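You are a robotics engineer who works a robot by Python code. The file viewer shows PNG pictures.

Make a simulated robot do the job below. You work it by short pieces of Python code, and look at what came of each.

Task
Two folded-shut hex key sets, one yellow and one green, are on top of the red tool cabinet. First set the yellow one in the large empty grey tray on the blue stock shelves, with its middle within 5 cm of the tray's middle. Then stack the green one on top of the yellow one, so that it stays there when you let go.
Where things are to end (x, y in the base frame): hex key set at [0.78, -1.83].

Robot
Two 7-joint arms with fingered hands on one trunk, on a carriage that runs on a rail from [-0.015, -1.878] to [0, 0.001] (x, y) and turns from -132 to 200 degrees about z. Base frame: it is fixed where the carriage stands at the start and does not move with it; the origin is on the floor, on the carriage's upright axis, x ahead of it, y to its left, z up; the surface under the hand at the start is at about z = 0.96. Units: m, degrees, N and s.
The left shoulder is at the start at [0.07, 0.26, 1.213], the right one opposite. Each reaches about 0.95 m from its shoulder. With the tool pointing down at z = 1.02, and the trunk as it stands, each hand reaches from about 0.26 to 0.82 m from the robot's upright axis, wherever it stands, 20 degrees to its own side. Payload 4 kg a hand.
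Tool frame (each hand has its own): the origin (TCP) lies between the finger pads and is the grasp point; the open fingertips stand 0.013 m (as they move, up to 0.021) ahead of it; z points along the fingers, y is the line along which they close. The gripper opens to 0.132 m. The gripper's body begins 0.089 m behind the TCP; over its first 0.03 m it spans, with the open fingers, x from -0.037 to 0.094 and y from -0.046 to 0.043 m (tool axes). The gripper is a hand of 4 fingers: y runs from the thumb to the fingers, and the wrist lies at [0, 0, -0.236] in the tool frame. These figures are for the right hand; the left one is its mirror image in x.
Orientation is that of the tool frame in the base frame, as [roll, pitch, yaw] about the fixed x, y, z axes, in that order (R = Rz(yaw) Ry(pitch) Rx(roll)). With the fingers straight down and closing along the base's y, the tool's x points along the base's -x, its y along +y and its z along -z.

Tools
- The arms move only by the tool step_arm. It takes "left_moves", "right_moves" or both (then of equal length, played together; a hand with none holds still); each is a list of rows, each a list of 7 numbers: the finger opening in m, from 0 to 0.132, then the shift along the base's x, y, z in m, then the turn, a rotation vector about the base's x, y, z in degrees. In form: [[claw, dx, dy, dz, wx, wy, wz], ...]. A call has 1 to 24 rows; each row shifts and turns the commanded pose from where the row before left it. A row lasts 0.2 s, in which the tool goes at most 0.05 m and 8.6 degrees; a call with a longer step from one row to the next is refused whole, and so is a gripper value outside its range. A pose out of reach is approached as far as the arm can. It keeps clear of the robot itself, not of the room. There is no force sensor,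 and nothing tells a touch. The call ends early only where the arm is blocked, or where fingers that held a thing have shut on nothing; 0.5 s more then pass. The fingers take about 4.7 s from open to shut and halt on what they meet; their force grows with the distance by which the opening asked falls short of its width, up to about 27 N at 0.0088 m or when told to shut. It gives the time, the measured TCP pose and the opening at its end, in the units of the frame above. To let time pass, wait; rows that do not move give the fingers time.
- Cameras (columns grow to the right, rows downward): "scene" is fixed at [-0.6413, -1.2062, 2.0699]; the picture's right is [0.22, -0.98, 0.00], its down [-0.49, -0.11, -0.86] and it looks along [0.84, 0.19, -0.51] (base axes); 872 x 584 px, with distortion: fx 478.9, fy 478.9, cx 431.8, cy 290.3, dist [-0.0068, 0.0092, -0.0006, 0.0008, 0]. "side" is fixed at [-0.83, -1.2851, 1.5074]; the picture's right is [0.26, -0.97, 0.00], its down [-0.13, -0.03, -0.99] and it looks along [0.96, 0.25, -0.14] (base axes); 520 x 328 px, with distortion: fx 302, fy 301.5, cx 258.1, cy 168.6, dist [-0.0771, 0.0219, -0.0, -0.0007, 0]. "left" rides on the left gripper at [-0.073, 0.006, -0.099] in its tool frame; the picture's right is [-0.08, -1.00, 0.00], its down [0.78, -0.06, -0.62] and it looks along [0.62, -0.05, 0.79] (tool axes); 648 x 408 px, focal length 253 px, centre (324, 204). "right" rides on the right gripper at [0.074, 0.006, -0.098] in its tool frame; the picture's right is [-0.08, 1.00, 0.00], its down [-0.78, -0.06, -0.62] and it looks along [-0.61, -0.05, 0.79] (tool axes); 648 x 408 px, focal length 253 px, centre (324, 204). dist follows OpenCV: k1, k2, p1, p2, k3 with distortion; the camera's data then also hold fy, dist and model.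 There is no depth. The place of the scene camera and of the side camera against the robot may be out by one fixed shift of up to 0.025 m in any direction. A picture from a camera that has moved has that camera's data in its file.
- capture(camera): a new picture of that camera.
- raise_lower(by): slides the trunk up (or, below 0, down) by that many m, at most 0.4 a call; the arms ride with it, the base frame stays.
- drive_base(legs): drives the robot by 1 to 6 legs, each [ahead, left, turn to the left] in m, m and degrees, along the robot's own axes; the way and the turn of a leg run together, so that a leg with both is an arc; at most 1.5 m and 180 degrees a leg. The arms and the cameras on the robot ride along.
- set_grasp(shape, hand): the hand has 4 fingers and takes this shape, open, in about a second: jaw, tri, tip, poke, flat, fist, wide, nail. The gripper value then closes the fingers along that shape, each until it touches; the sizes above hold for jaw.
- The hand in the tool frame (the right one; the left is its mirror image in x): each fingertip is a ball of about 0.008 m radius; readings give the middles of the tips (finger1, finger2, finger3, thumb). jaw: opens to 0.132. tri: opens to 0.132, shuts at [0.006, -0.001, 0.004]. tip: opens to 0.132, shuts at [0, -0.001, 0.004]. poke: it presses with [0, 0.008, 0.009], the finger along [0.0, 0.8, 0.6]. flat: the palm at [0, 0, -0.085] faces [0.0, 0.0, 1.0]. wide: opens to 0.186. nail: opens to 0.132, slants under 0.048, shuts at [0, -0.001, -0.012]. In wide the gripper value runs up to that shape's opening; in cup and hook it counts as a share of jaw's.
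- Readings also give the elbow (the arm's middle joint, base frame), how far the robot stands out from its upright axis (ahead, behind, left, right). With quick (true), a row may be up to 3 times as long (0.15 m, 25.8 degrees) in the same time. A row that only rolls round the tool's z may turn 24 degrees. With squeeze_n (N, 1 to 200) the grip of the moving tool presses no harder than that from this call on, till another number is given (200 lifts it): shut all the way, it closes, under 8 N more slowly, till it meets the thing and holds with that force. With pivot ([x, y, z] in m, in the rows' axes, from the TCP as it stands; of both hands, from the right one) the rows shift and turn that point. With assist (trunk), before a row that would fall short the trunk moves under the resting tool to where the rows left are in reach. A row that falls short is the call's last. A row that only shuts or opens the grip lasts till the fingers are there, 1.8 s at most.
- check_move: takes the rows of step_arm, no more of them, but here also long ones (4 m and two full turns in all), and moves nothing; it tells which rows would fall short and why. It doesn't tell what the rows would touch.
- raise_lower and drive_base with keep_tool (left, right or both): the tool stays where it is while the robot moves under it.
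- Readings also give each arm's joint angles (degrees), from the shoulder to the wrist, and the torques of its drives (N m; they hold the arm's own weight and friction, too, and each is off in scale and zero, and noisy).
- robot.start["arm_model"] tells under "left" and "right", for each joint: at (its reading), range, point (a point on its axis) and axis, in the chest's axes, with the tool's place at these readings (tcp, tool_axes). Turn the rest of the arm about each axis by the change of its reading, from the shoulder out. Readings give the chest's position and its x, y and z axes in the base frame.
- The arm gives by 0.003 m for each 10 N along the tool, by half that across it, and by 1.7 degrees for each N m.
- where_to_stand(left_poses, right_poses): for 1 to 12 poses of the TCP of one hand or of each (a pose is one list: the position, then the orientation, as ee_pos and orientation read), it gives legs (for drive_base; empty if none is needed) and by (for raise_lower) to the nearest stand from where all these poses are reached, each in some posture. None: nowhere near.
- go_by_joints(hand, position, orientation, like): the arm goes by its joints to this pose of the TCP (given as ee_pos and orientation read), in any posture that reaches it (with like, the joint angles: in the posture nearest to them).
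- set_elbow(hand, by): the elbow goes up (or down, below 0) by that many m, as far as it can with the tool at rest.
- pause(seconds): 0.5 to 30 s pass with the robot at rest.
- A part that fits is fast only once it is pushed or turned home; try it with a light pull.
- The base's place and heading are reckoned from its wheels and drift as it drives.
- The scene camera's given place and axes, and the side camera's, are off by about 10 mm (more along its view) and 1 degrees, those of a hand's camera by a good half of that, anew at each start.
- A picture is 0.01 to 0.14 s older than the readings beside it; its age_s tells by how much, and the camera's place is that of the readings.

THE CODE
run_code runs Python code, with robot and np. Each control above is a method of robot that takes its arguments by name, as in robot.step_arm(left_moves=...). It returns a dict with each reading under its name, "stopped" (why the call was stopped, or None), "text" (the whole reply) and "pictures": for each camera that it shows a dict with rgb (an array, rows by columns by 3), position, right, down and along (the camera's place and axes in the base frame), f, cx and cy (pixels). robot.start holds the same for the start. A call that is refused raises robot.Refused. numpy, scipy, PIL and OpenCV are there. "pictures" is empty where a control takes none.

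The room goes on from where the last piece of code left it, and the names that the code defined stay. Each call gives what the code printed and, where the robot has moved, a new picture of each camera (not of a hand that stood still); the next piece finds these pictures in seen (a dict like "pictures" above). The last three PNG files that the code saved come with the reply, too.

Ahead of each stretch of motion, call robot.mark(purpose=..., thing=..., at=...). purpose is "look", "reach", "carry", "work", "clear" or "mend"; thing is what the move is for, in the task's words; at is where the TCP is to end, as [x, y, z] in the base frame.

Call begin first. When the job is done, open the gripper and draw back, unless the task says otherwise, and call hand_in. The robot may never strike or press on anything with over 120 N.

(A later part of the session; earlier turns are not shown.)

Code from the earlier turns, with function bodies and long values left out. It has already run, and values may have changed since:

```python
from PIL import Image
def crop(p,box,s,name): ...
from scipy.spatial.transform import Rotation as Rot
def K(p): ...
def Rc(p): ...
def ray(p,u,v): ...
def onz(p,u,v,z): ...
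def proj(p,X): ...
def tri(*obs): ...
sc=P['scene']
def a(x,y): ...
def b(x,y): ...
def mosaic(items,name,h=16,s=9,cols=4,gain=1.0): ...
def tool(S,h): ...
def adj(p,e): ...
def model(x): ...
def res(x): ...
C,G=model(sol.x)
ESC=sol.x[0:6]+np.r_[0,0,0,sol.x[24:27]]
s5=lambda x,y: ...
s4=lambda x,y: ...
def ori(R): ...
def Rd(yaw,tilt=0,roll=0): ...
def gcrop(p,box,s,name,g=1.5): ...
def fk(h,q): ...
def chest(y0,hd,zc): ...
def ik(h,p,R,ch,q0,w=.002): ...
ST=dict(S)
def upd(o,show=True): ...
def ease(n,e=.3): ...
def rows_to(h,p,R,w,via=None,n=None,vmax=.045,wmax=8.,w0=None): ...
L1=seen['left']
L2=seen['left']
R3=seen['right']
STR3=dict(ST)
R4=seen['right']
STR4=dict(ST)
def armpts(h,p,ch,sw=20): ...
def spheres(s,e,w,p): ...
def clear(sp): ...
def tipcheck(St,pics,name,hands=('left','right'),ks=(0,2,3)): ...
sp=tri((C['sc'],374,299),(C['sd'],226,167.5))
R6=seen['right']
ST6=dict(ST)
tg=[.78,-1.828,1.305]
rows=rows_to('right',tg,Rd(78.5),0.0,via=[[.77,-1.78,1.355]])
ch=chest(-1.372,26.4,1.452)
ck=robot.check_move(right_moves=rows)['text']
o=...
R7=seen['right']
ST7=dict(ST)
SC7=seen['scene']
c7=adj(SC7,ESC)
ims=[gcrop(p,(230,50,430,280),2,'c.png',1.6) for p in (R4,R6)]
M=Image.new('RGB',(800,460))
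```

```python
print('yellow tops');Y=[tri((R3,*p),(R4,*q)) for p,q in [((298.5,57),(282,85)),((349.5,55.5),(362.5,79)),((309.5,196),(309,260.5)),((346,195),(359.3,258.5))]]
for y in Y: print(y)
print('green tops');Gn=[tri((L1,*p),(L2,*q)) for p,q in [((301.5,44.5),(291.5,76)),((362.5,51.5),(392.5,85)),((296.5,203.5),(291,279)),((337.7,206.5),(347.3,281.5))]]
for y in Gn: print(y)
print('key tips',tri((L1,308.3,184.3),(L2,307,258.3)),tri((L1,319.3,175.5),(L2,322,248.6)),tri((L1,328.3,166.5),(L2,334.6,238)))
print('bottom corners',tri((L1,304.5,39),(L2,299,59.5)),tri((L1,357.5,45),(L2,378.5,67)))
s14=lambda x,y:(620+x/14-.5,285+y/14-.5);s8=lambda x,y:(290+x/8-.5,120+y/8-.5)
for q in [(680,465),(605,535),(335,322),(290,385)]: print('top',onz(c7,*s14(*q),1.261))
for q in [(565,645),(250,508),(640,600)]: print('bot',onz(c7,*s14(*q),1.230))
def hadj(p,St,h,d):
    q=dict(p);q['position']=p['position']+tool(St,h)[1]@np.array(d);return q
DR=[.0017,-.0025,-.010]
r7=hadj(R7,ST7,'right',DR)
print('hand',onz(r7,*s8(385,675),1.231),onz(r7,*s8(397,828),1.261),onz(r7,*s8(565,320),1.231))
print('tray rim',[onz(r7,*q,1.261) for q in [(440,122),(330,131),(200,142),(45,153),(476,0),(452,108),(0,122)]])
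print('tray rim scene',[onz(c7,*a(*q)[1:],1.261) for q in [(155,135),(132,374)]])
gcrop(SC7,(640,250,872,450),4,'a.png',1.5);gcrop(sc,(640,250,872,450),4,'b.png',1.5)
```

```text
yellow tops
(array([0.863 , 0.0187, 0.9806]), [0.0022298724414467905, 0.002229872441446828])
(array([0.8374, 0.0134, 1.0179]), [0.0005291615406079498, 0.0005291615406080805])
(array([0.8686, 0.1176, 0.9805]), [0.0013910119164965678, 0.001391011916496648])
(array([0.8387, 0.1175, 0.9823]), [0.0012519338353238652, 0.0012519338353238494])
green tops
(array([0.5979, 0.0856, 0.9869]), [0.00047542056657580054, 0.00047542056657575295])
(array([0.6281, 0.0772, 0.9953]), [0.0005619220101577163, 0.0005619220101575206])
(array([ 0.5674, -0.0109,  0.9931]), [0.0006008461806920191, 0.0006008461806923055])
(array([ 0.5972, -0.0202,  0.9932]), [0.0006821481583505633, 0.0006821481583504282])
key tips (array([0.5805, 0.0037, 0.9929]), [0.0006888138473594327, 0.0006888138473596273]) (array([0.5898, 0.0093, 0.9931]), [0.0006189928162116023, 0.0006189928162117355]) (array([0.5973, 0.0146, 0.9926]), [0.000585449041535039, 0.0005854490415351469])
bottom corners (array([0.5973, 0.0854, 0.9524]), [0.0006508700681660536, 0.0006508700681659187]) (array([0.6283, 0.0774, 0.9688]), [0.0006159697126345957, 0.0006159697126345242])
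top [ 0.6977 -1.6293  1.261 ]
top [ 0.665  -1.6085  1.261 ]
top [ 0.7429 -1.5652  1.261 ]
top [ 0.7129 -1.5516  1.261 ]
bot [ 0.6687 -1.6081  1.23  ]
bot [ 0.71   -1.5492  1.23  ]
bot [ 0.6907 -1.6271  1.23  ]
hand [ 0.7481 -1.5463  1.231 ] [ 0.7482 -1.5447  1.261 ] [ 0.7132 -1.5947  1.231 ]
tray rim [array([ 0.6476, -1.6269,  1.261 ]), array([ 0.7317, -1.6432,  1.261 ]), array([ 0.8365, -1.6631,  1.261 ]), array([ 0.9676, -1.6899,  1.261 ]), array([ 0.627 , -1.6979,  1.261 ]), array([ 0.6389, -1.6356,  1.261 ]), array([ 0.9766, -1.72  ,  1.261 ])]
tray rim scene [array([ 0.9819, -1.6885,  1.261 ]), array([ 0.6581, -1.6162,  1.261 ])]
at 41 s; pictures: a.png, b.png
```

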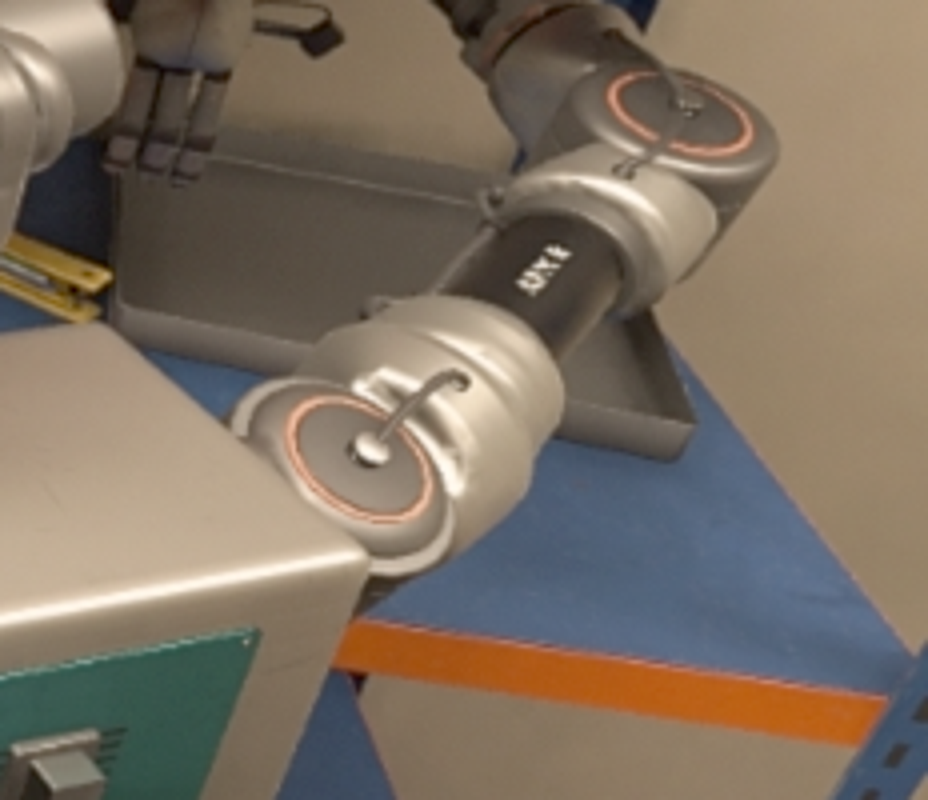

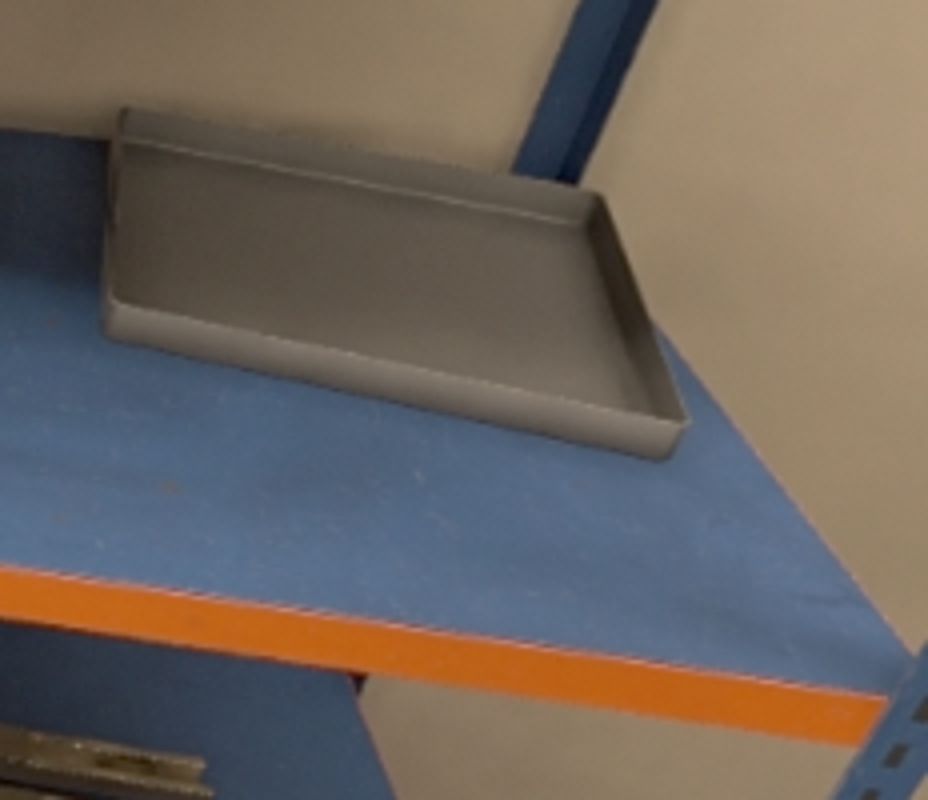

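```python
tg=[.708,-1.577,1.300]
rows=rows_to('right',tg,Rd(54.4),.05,n=7)
robot.mark(purpose='mend',thing='yellow hex key set',at=[.708,-1.577,1.253])
o=upd(robot.step_arm(right_moves=rows))
```

```text
stopped: None
t 42.8
left_ee_pos [0.2674, -0.9882, 1.3565]
left_orientation [-179.8, -0.1, -63.6]
left_width 0.0316
left_shape jaw
left_fingertips [[-0.0227, 0.0224, 0.0049], [0.0002, 0.0226, 0.005], [0.0226, 0.0229, 0.005], [-0.0001, -0.0258, 0.0034]]
left_joint angles [118.7, 51.1, -101.9, 115.5, -69.5, 91.9, 63.0]
left_joint torques [16.07, -4.53, 10.29, -5.0, 1.04, -0.07, -0.01]
left_elbow [0.0233, -0.7612, 1.5699]
right_ee_pos [0.7085, -1.5756, 1.2999]
right_orientation [-179.7, -0.2, -125.5]
right_width 0.0499
right_shape jaw
right_fingertips [[0.0232, 0.0334, 0.0051], [0.0009, 0.033, 0.005], [-0.023, 0.0328, 0.0058], [0.0, -0.0343, 0.0041]]
right_joint angles [107.9, 66.9, -101.7, 77.7, -84.5, 96.1, 72.1]
right_joint torques [16.25, -6.36, 6.88, -4.18, 0.76, -0.07, 0.18]
right_elbow [0.4653, -1.7983, 1.4966]
right joints allow a turn about the tool's z of [100.0, -240.0]
trunk travel left (down, up) [-0.929, 0.011]
robot x, y, heading [-0.0136, -1.3719, 26.4]
stands out [0.819, 0.431, 1.469, 0.696]
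chest position [-0.0098, -1.3714, 1.4529]
at 43 s; pictures: scene, right, side
```

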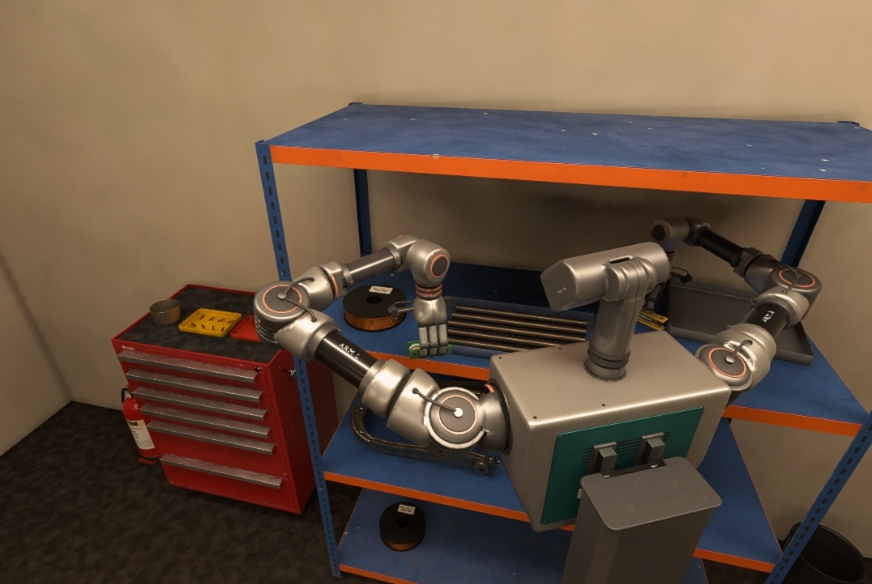

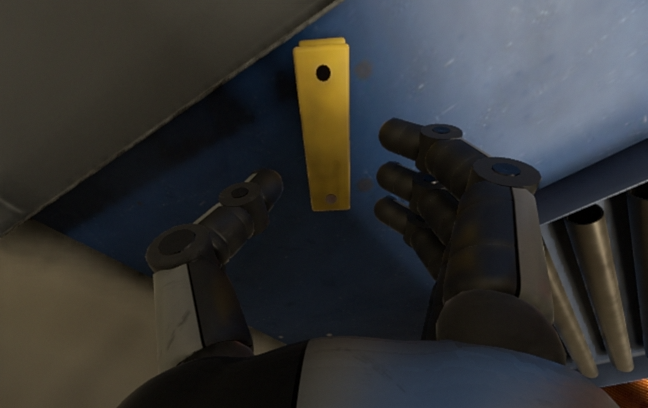

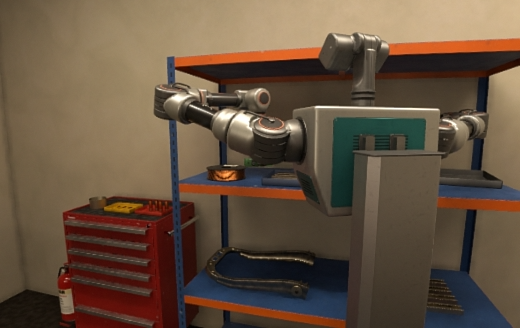

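```python
R8=seen['right'];ST8=dict(ST)
gcrop(R8,(270,25,390,225),6,'a.png',1.4)
DR=[.0017,-.002,-.008]
r7=hadj(R7,ST7,'right',DR);r8=hadj(R8,ST8,'right',DR);r6=hadj(R6,ST6,'right',DR);r3=hadj(R3,STR3,'right',DR);r4=hadj(R4,STR4,'right',DR)
print('top corner',tri((r7,*s8(397,828)),(r8,311.5,210.5)))
def loc(St,h,X): p0,R0_=tool(St,h); return R0_.T@(X-p0)
for z in (1.257,1.262,1.267):
    q=[onz(r8,u,v,z) for u,v in [(292,47),(349.5,44),(311.5,210.5),(350,208.5)]]
    print(z,np.mean(q,0),[loc(ST8,'right',x) for x in q])
print('first grasp',[loc(STR4,'right',onz(r4,u,v,.988)) for u,v in [(273,81),(371,75),(304,264),(364,262)]])
print('first grasp bottom',[loc(STR4,'right',onz(r4,u,v,.96)) for u,v in [(283,66),(362,61)]])
mosaic([(R7,378.5,315,'spot'),(R7,376,302,'spot'),(R8,329,335,'spot'),(R8,300,335,'spot'),(R6,214,127,'s'),(R6,203.5,77,'s'),(R6,35,132,'s'),(R6,245,261,'s')],'b.png',h=24,s=6,gain=2)
for p,q in [(r7,(378.5,315)),(r7,(376,302)),(r8,(329,335)),(r8,(300,335)),(r6,(214,127)),(r6,(203.5,77)),(r6,(35,132)),(r6,(245,261))]: print(onz(p,*q,1.229))
print('rim',[onz(r8,*q,1.261) for q in [(340,0),(200,95),(25,221)]])
```

```text
top corner (array([ 0.7473, -1.5461,  1.26  ]), [0.00046053616741271677, 0.00046053616741247055])
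1.257 [ 0.7049 -1.5793  1.257 ] [array([ 0.0591, -0.0129,  0.0432]), array([0.0581, 0.0162, 0.043 ]), array([-0.0486, -0.0145,  0.0428]), array([-0.0488,  0.015 ,  0.0427])]
1.262 [ 0.7035 -1.5811  1.262 ] [array([ 0.0596, -0.0123,  0.0382]), array([0.0587, 0.0158, 0.038 ]), array([-0.0445, -0.0139,  0.0378]), array([-0.0447,  0.0147,  0.0377])]
1.267 [ 0.702  -1.5829  1.267 ] [array([ 0.0601, -0.0117,  0.0332]), array([0.0592, 0.0155, 0.033 ]), array([-0.0404, -0.0133,  0.0328]), array([-0.0406,  0.0143,  0.0327])]
first grasp [array([ 0.0545, -0.0146, -0.009 ]), array([ 0.0538,  0.0202, -0.0092]), array([-0.0484, -0.0166, -0.0086]), array([-0.0492,  0.0198, -0.0088])]
first grasp bottom [array([ 0.0545, -0.0146,  0.019 ]), array([0.0538, 0.0204, 0.0188])]
[ 0.7384 -1.2887  1.229 ]
[ 0.7364 -1.3311  1.229 ]
[ 0.9055 -1.3307  1.229 ]
[ 0.9392 -1.3582  1.229 ]
[ 0.7394 -1.2895  1.229 ]
[ 0.7258 -1.3302  1.229 ]
[ 0.9066 -1.3289  1.229 ]
[ 0.7974 -1.104   1.229 ]
rim [array([ 0.6549, -1.6306,  1.261 ]), array([ 0.7388, -1.6477,  1.261 ]), array([ 0.9254, -1.6819,  1.261 ])]
at 43 s; pictures: a.png, b.png
```

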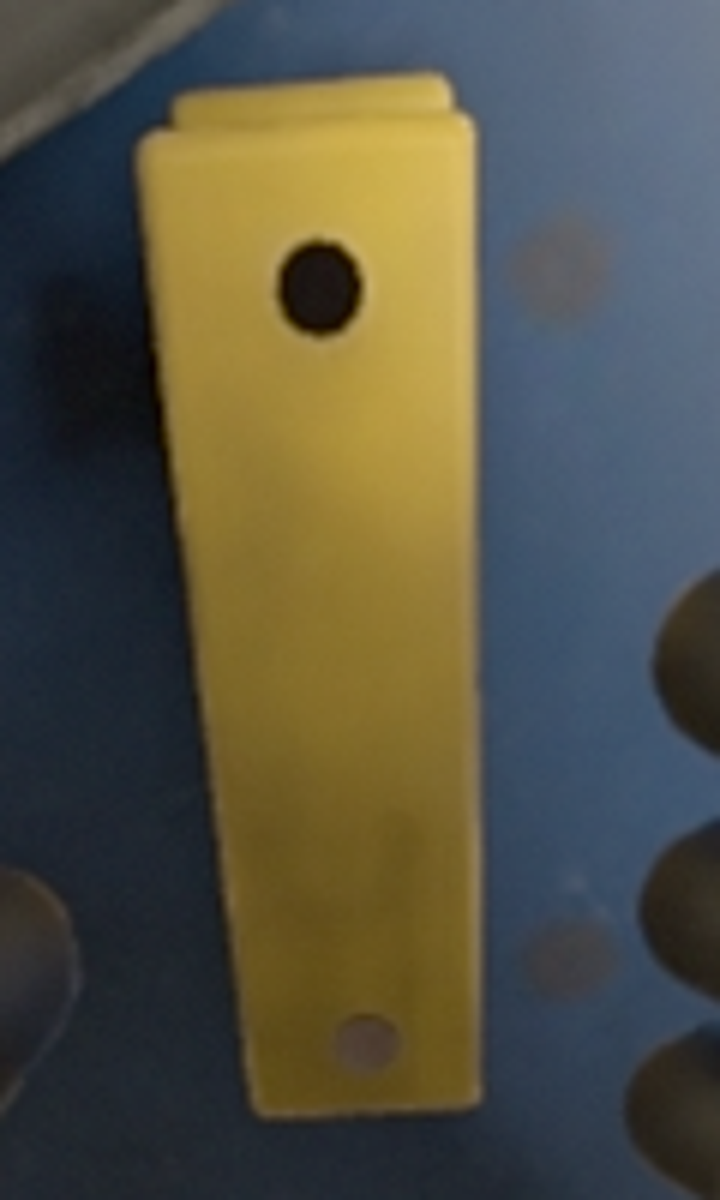

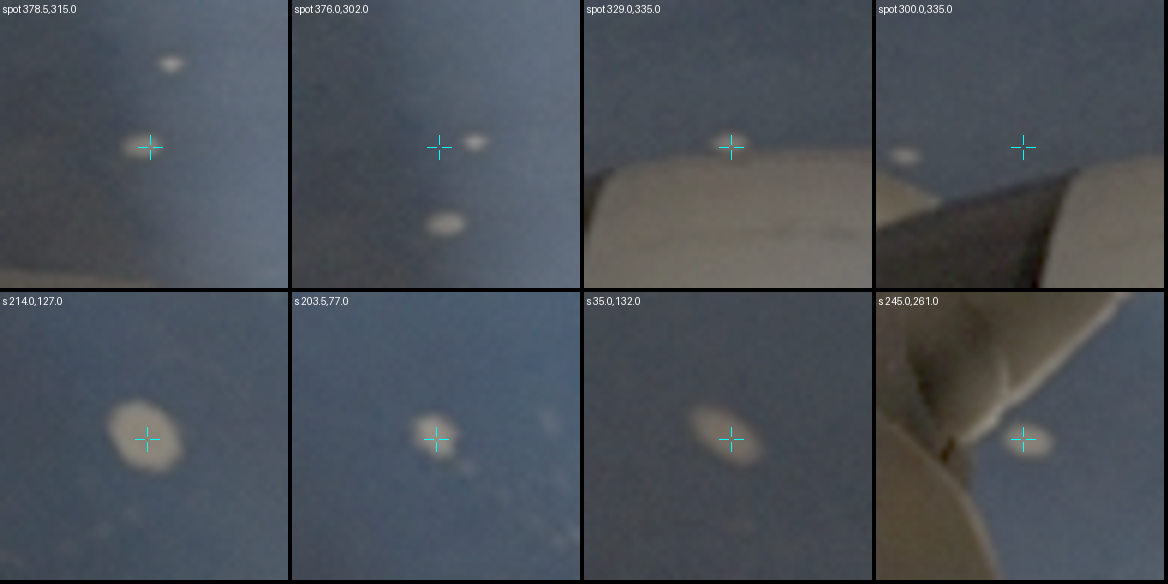

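```python
rows=rows_to('right',[.708,-1.5768,1.252],Rd(54.1),.044,n=4)+[[0.0,0,0,0,0,0,0]]
robot.mark(purpose='mend',thing='yellow hex key set',at=[.708,-1.577,1.252])
o=upd(robot.step_arm(right_moves=rows,squeeze_n=25))
```

```text
stopped: None
t 45.6
left_ee_pos [0.2674, -0.9881, 1.3565]
left_orientation [-179.8, -0.1, -63.6]
left_width 0.0316
left_shape jaw
left_fingertips [[-0.0227, 0.0224, 0.0049], [0.0002, 0.0226, 0.005], [0.0226, 0.0229, 0.005], [-0.0001, -0.0258, 0.0034]]
left_joint angles [118.7, 51.1, -101.9, 115.5, -69.5, 91.9, 63.0]
left_joint torques [16.36, -5.16, 10.16, -5.41, 1.11, -0.03, 0.08]
left_elbow [0.0233, -0.7612, 1.5699]
right_ee_pos [0.7081, -1.5766, 1.2521]
right_orientation [180.0, 0.3, -125.9]
right_width 0.0241
right_shape jaw
right_fingertips [[0.0232, 0.0185, 0.0057], [-0.0005, 0.019, 0.0049], [-0.0238, 0.0196, 0.0044], [-0.0001, -0.019, 0.0033]]
right_joint angles [102.9, 68.2, -102.3, 79.1, -85.1, 90.3, 72.5]
right_joint torques [15.58, -3.91, 7.39, -3.85, 0.77, -0.13, 0.2]
right_elbow [0.4624, -1.8022, 1.481]
right joints allow a turn about the tool's z of [100.0, -240.0]
trunk travel left (down, up) [-0.929, 0.011]
robot x, y, heading [-0.0136, -1.3719, 26.4]
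stands out [0.819, 0.431, 1.469, 0.696]
chest position [-0.0097, -1.3713, 1.4529]
at 46 s; pictures: scene, right, side
```

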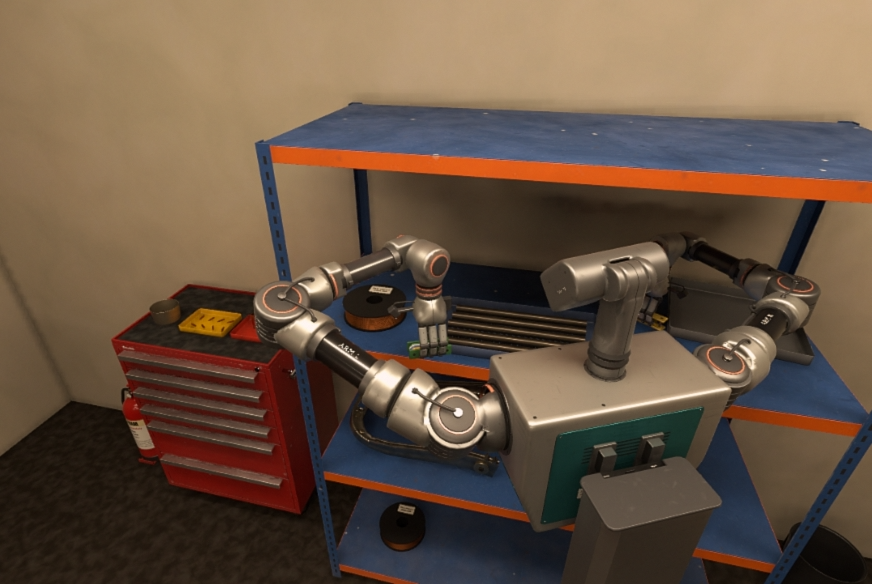

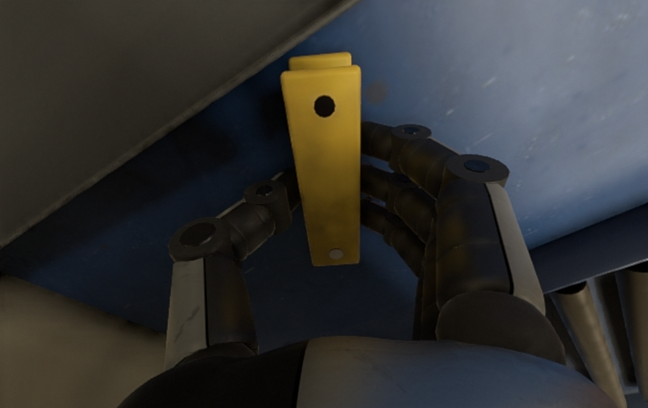

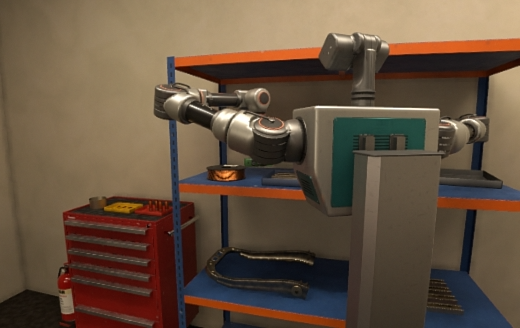

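```python
R9=seen['right'];ST9=dict(ST)
def rows_path(h,pts,R,w,vmax=.03,rad=.025,turn=(0.2,0.8),e=.25):
    p0,R0_=tool(ST,h);Q=[p0]+[np.array(p,float) for p in pts];path=[Q[0]]
    for i in range(1,len(Q)-1):
        d0=Q[i]-Q[i-1];d1=Q[i+1]-Q[i];l0,l1=np.linalg.norm(d0),np.linalg.norm(d1)
        rr=rad[i-1] if hasattr(rad,'__len__') else rad
        A=Q[i]-d0/l0*min(rr,l0*.5);B=Q[i]+d1/l1*min(rr,l1*.5)
        path+=[(1-t)**2*A+2*t*(1-t)*Q[i]+t*t*B for t in np.linspace(0,1,20)]
    path=np.array(path+[Q[-1]]);L=np.r_[0,np.cumsum(np.linalg.norm(np.diff(path,axis=0),axis=1))]
    n=2
    while ease(n,e).max()*L[-1]>vmax and n<24:n+=1
    s=np.r_[0,np.cumsum(ease(n,e))]*L[-1];X=np.array([np.interp(s,L,path[:,j]) for j in range(3)]).T
    rv=np.zeros(3) if R is None else Rot.from_matrix(R@R0_.T).as_rotvec(degrees=True)
    i0,i1=int(round(turn[0]*n)),int(round(turn[1]*n));f=np.zeros(n);f[i0:i1]=ease(i1-i0)
    return [[float(w)]+[float(x) for x in np.r_[X[i+1]-X[i],rv*f[i]]] for i in range(n)]
tg=[.7415,-1.822,1.255]
rows=rows_path('right',[[.709,-1.574,1.315],[.7415,-1.822,1.308],tg],Rd(79),0.0,rad=[.025,.05],turn=(.25,.8))
print(np.array(ST['right_ee_pos'])+np.cumsum([x[1:4] for x in rows],axis=0))
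ck=robot.check_move(right_moves=rows)['text'];print(len(rows),ck)
robot.mark(purpose='carry',thing='yellow hex key set',at=tg)
if ck.startswith('every row'): o=upd(robot.step_arm(right_moves=rows))
```

```text
[[ 0.7082 -1.5763  1.2587]
 [ 0.7085 -1.5756  1.2773]
 [ 0.7092 -1.5773  1.3039]
 [ 0.7128 -1.603   1.3142]
 [ 0.7167 -1.6326  1.3133]
 [ 0.7206 -1.6621  1.3125]
 [ 0.7244 -1.6917  1.3117]
 [ 0.7283 -1.7213  1.3108]
 [ 0.7322 -1.7509  1.31  ]
 [ 0.7361 -1.7805  1.309 ]
 [ 0.7398 -1.8091  1.302 ]
 [ 0.7415 -1.822   1.2803]
 [ 0.7415 -1.822   1.2616]
 [ 0.7415 -1.822   1.255 ]]
14 every row is in reach
right fingertips at the last pose, as now bent (base frame): [[0.718, -1.841, 1.251], [0.723, -1.819, 1.251], [0.726, -1.796, 1.251], [0.761, -1.826, 1.253]]
stopped: None
t 48.8
left_ee_pos [0.2673, -0.988, 1.3565]
left_orientation [-179.8, -0.1, -63.6]
left_width 0.0316
left_shape jaw
left_fingertips [[-0.0227, 0.0224, 0.0049], [0.0002, 0.0226, 0.005], [0.0226, 0.0229, 0.005], [-0.0001, -0.0258, 0.0034]]
left_joint angles [118.7, 51.1, -101.9, 115.5, -69.5, 91.9, 63.0]
left_joint torques [16.24, -5.02, 10.04, -5.1, 0.96, -0.06, 0.17]
left_elbow [0.0233, -0.7612, 1.5699]
right_ee_pos [0.7404, -1.8216, 1.2561]
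right_orientation [179.6, -0.2, -101.1]
right_width 0.0241
right_shape jaw
right_fingertips [[0.0232, 0.0185, 0.0057], [-0.0005, 0.019, 0.0049], [-0.023, 0.0188, 0.0052], [-0.0001, -0.019, 0.0033]]
right_joint angles [103.8, 79.6, -100.4, 53.7, -90.0, 94.4, 11.1]
right_joint torques [12.1, -6.53, 6.33, -2.81, 0.8, -0.13, 0.22]
right_elbow [0.4135, -1.857, 1.4696]
right joints allow a turn about the tool's z of [160.0, -180.0]
trunk travel left (down, up) [-0.929, 0.011]
robot x, y, heading [-0.0136, -1.3719, 26.4]
stands out [0.819, 0.431, 1.469, 0.842]
chest position [-0.0098, -1.3713, 1.4527]
at 49 s; pictures: scene, right, side
```

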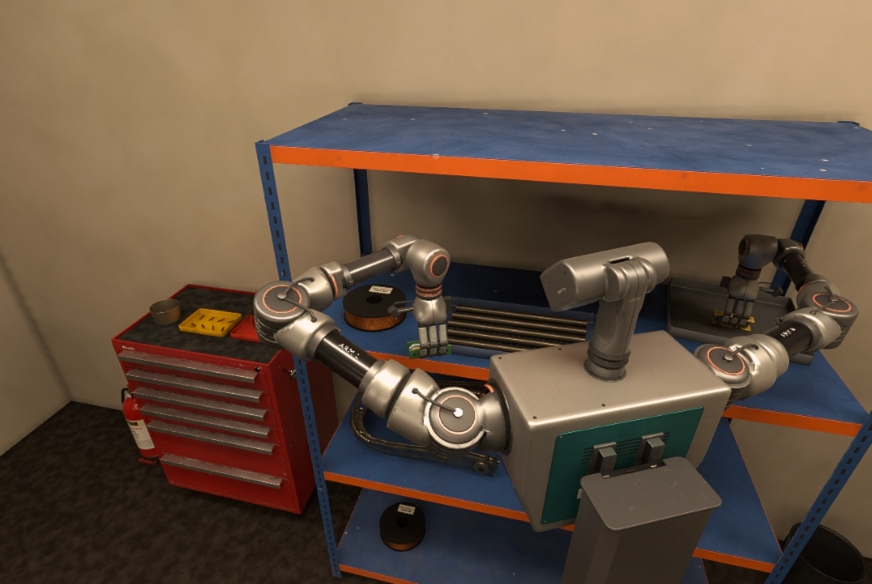

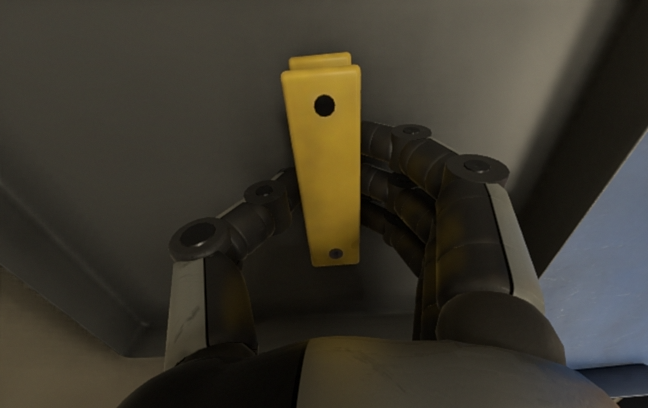

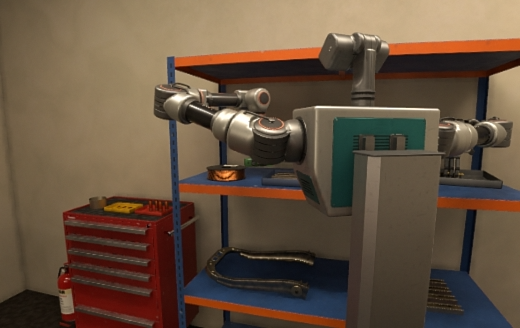

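```python
R10=seen['right'];ST10=dict(ST)
robot.mark(purpose='carry',thing='yellow hex key set',at=[.7404,-1.8216,1.255])
o=upd(robot.step_arm(right_moves=[[0,0,0,-.0012,0,0,0],[.05,0,0,0,0,0,0]]))
R11=robot.capture(camera='right')['pictures']['right'];ST11=dict(ST)
ims=[gcrop(p,(265,40,385,280),4,'c.png',1.5) for p in (R9,R10,R11)]
M=Image.new('RGB',(1440,960));[M.paste(im,(480*i,0)) for i,im in enumerate(ims)];M.save('c.png')
```

```text
stopped: None
t 50.3
left_ee_pos [0.2674, -0.988, 1.3565]
left_orientation [-179.8, -0.1, -63.6]
left_width 0.0316
left_shape jaw
left_fingertips [[-0.0227, 0.0224, 0.0049], [0.0002, 0.0226, 0.005], [0.0226, 0.0229, 0.005], [-0.0001, -0.0258, 0.0034]]
left_joint angles [118.7, 51.1, -101.9, 115.5, -69.5, 91.9, 63.0]
left_joint torques [16.38, -4.79, 9.73, -4.41, 1.0, -0.01, 0.07]
left_elbow [0.0233, -0.7612, 1.5699]
right_ee_pos [0.7412, -1.8226, 1.2546]
right_orientation [179.7, -0.2, -101.0]
right_width 0.0492
right_shape jaw
right_fingertips [[0.0226, 0.0328, 0.0044], [0.0001, 0.0332, 0.0046], [-0.0233, 0.033, 0.0052], [-0.0003, -0.0343, 0.0041]]
right_joint angles [103.6, 79.7, -100.4, 53.8, -89.9, 94.2, 11.2]
right_joint torques [11.45, -6.39, 6.07, -3.06, 0.71, -0.1, 0.23]
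right_elbow [0.4135, -1.857, 1.4696]
right joints allow a turn about the tool's z of [160.0, -180.0]
trunk travel left (down, up) [-0.929, 0.011]
robot x, y, heading [-0.0136, -1.3719, 26.4]
stands out [0.819, 0.431, 1.469, 0.842]
chest position [-0.0097, -1.3713, 1.4526]
at 50 s; pictures: scene, right, side, c.png
```

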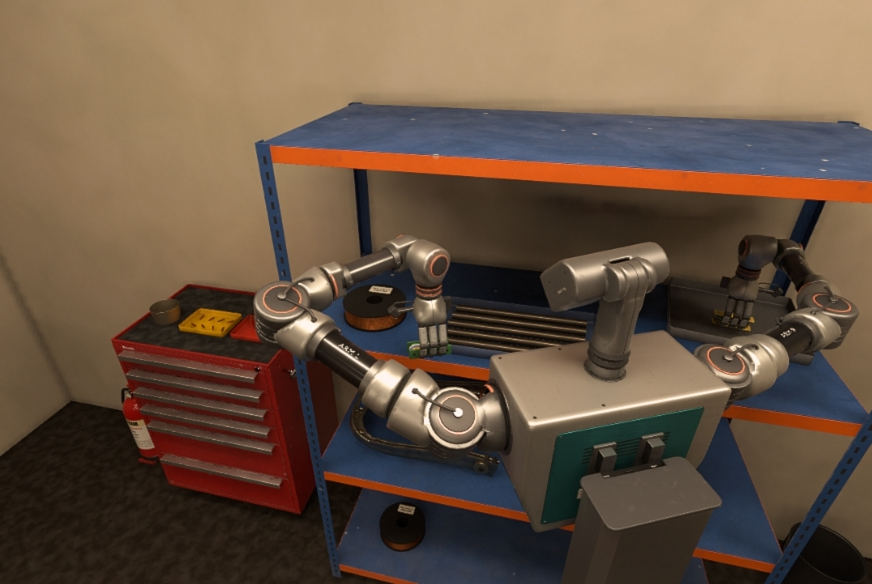

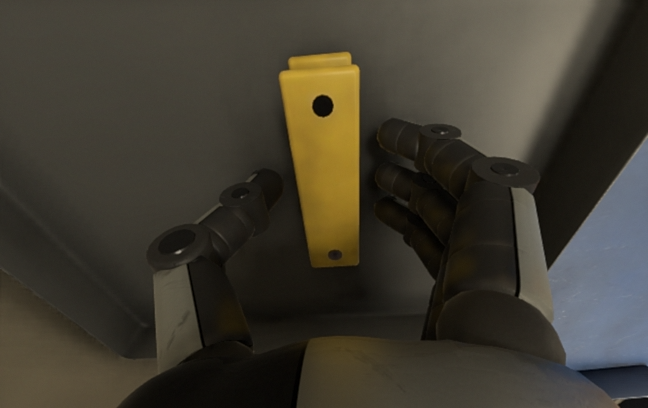

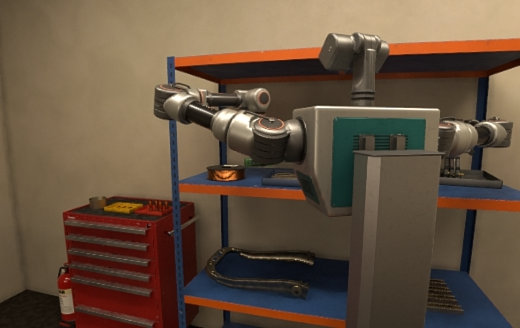

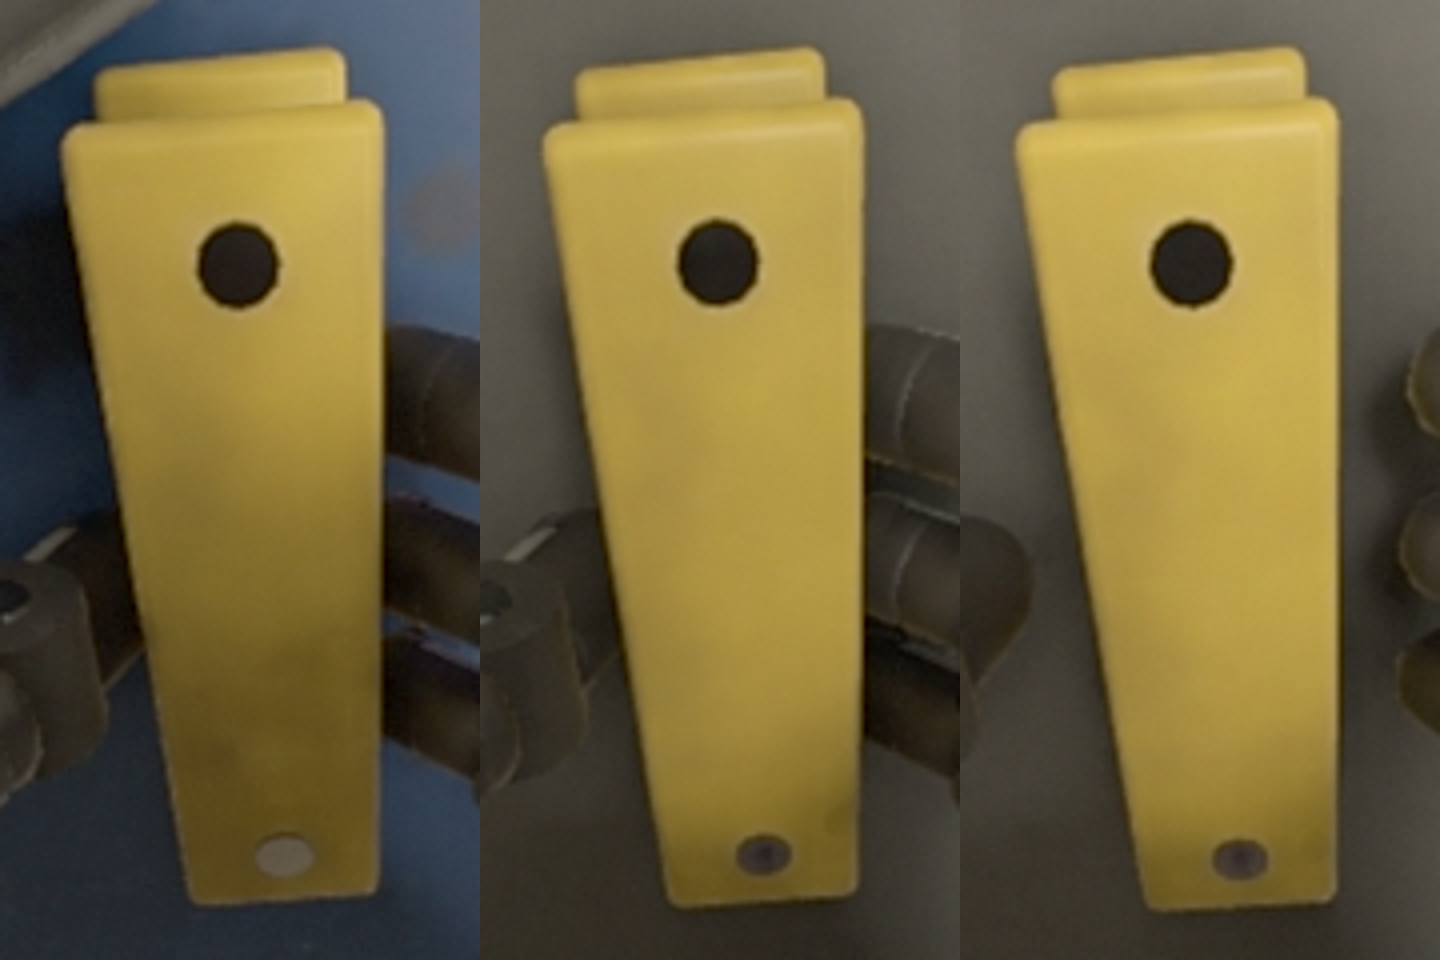

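```python
u=np.array([np.cos(np.radians(-11)),np.sin(np.radians(-11)),0]);zz=np.array([0,0,1.])
B=[(-.049,.0177),(-.0455,.0195),(-.0405,.0227)]+[(-.045*np.cos(t),.045*np.sin(t)) for t in np.radians(np.linspace(36.9,95,10))]
rows=[[.05]+list(map(float,u*(b1[0]-b0[0])+zz*(b1[1]-b0[1])))+[0,0,0] for b0,b1 in zip(B,B[1:])]
end=np.array(ST['right_ee_pos'])+np.sum([x[1:4] for x in rows],0)
robot.mark(purpose='mend',thing='yellow hex key set',at=[float(x) for x in end])
o=upd(robot.step_arm(right_moves=rows))
```

```text
stopped: None
t 53.1
left_ee_pos [0.2671, -0.9878, 1.3564]
left_orientation [-179.8, -0.1, -63.6]
left_width 0.0316
left_shape jaw
left_fingertips [[-0.0227, 0.0224, 0.0049], [0.0002, 0.0226, 0.005], [0.0226, 0.0229, 0.005], [-0.0001, -0.0258, 0.0034]]
left_joint angles [118.7, 51.1, -101.9, 115.5, -69.5, 91.9, 63.0]
left_joint torques [16.01, -4.99, 10.08, -4.89, 1.02, -0.15, 0.17]
left_elbow [0.0233, -0.7612, 1.5699]
right_ee_pos [0.7932, -1.8321, 1.2815]
right_orientation [179.6, 0.0, -101.2]
right_width 0.0496
right_shape jaw
right_fingertips [[0.0226, 0.0328, 0.0044], [0.0001, 0.0332, 0.0046], [-0.0233, 0.033, 0.0052], [-0.0003, -0.0343, 0.0041]]
right_joint angles [105.2, 67.0, -105.0, 29.4, -86.4, 95.1, -0.9]
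right_joint torques [14.65, -6.98, 4.21, -3.45, 0.6, -0.34, 0.25]
right_elbow [0.4677, -1.7956, 1.4882]
right joints allow a turn about the tool's z of [170.0, -170.0]
trunk travel left (down, up) [-0.929, 0.011]
robot x, y, heading [-0.0136, -1.3719, 26.4]
stands out [0.819, 0.431, 1.469, 0.868]
chest position [-0.01, -1.3709, 1.4528]
at 53 s; pictures: scene, right, side
```

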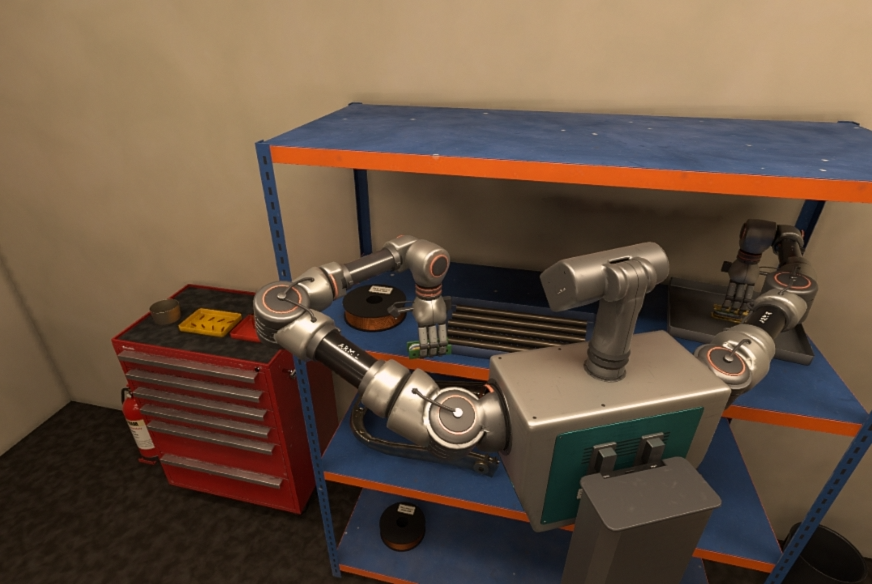

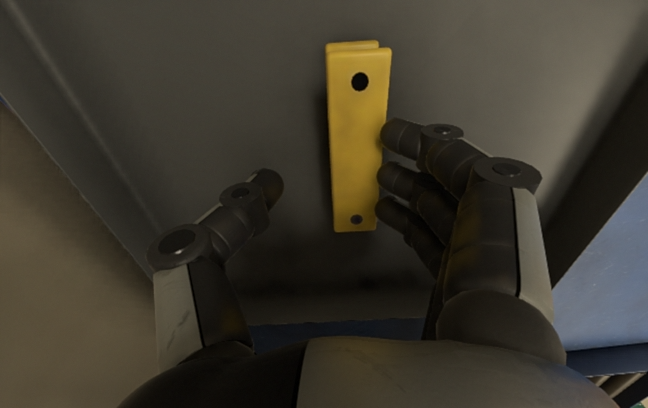

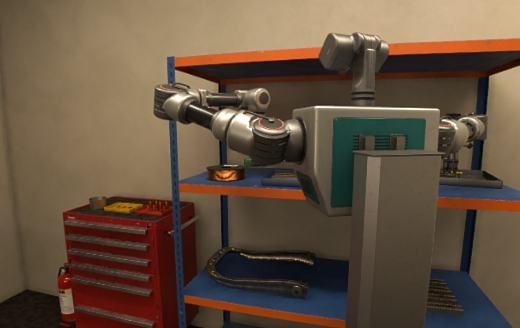

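```python
R12=seen['right'];ST12=dict(ST);SC12=seen['scene'];SD12=seen['side']
def avg(cam,n=6):
    ps=[robot.capture(camera=cam)['pictures'][cam] for _ in range(n)]
    q=dict(ps[0]);q['rgb']=np.mean([p['rgb'] for p in ps],0);return q
SC12=avg('scene')
gcrop(SC12,(695,285,765,340),16,'a.png',1.8)
gcrop(R12,(290,25,430,250),5,'b.png',1.6)
for nm,Rp,St,z,cs in [('R9',R9,ST9,1.263,[(281,73),(361,67),(311.5,266),(359,263)]),('R11',R11,ST11,1.266,[(279,73),(359.5,67),(311,267.5),(359,265)]),('R12',R12,ST12,1.266,[(327.5,53),(392.5,48),(333.5,232),(375.5,230)])]:
    p=hadj(Rp,St,'right',DR);q=[onz(p,*c,z) for c in cs]
    print(nm,np.mean(q,0),np.mean(q,0)@u,[loc(St,'right',x)[:2] for x in q])
```

```text
R9 [ 0.7039 -1.5803  1.263 ] 0.9924845632015167 [array([ 0.058 , -0.0124]), array([0.0578, 0.0151]), array([-0.0473, -0.0131]), array([-0.0467,  0.0153])]
R11 [ 0.7396 -1.8275  1.266 ] 1.0747534403024817 [array([ 0.0579, -0.0131]), array([0.0576, 0.0144]), array([-0.0474, -0.0136]), array([-0.0475,  0.015 ])]
R12 [ 0.7757 -1.8357  1.266 ] 1.1117194363180174 [array([0.0596, 0.004 ]), array([0.0593, 0.0312]), array([-0.0454,  0.001 ]), array([-0.0458,  0.0292])]
at 53 s; pictures: a.png, b.png
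```

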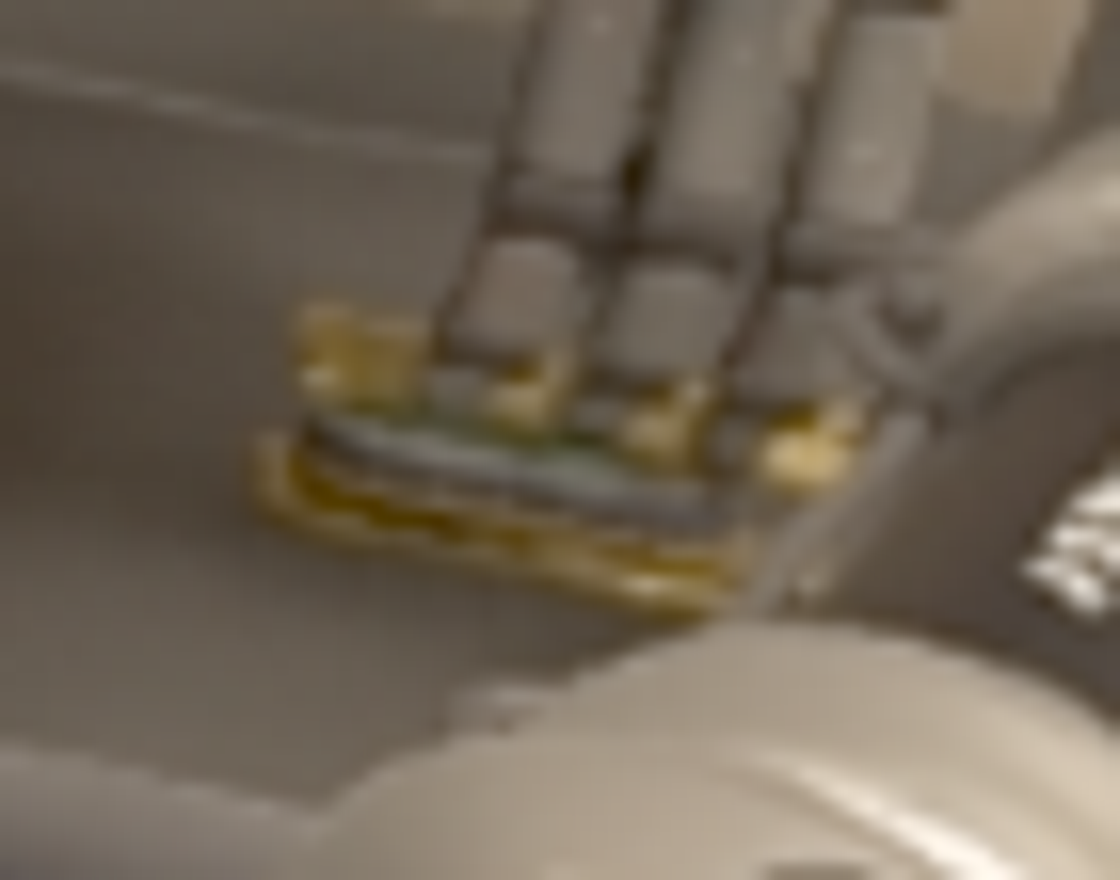

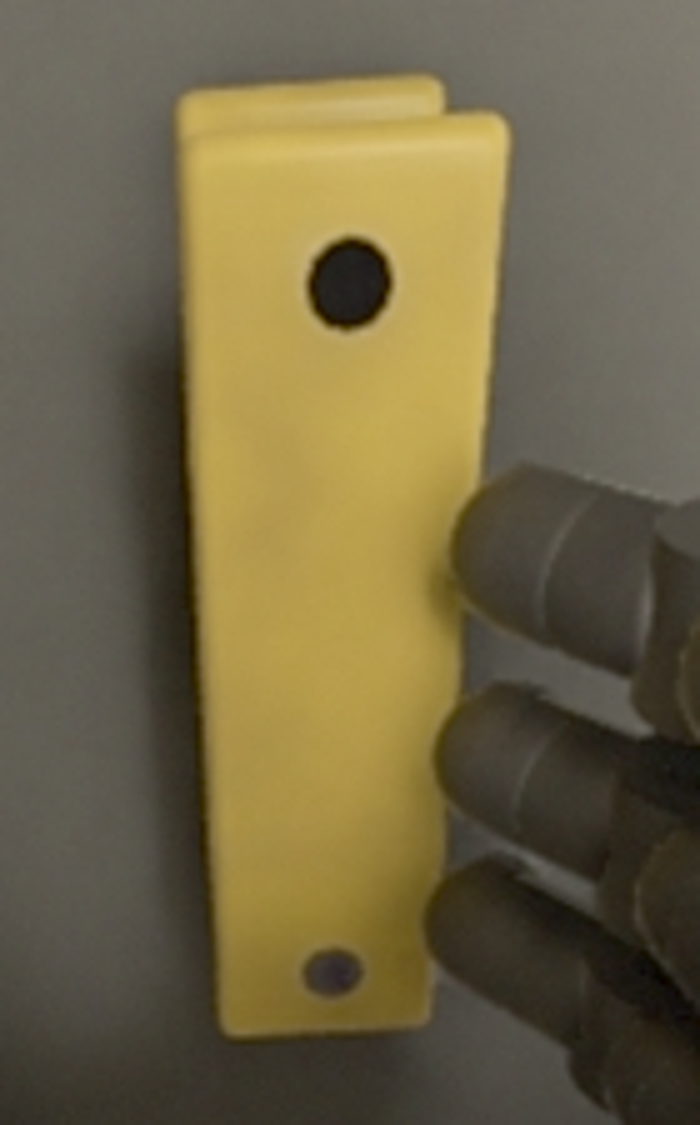

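```python
v=np.cross(zz,u);r12=hadj(R12,ST12,'right',DR)
for q in [(0,97),(150,277),(647,130),(556,279),(260,325),(420,318)]:
    X=onz(r12,*q,1.261);print(q,round(X@u,4),round(X@v,4))
p0,R0_=tool(ST,'right')
tg=p0+R0_@[0,.0151,0];tg[2]=1.2575
rows=rows_to('right',tg,Rd(77.5),.046,via=[[tg[0],tg[1],p0[2]]],n=5)+[[0.0,0,0,0,0,0,0]]
robot.mark(purpose='mend',thing='yellow hex key set',at=[float(x) for x in tg])
o=upd(robot.step_arm(right_moves=rows,squeeze_n=20))
```

```text
(0, 97) 1.2821 -1.7004
(150, 277) 1.2812 -1.5582
(647, 130) 0.9583 -1.6574
(556, 279) 0.9435 -1.526
(260, 325) 1.2098 -1.4713
(420, 318) 1.0483 -1.4709
stopped: None
t 56.1
left_ee_pos [0.2674, -0.9881, 1.3565]
left_orientation [-179.8, -0.1, -63.6]
left_width 0.0316
left_shape jaw
left_fingertips [[-0.0227, 0.0224, 0.0049], [0.0002, 0.0226, 0.005], [0.0226, 0.0229, 0.005], [-0.0001, -0.0258, 0.0034]]
left_joint angles [118.7, 51.1, -101.9, 115.5, -69.5, 91.9, 63.0]
left_joint torques [16.59, -4.85, 10.59, -4.38, 1.04, -0.09, 0.11]
left_elbow [0.0233, -0.7612, 1.5699]
right_ee_pos [0.7767, -1.8291, 1.2567]
right_orientation [-179.8, -0.1, -102.1]
right_width 0.0249
right_shape jaw
right_fingertips [[0.0233, 0.0201, 0.0055], [0.0001, 0.02, 0.0045], [-0.0228, 0.0203, 0.0054], [0.0004, -0.021, 0.0031]]
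right_joint angles [104.0, 72.4, -104.8, 40.0, -86.4, 92.1, 5.4]
right_joint torques [13.23, -7.66, 5.1, -3.91, 0.74, -0.12, 0.22]
right_elbow [0.4426, -1.8237, 1.4794]
right joints allow a turn about the tool's z of [160.0, -170.0]
trunk travel left (down, up) [-0.929, 0.011]
robot x, y, heading [-0.0136, -1.3719, 26.4]
stands out [0.819, 0.431, 1.469, 0.86]
chest position [-0.0097, -1.3713, 1.4528]
at 56 s; pictures: scene, right, side
```

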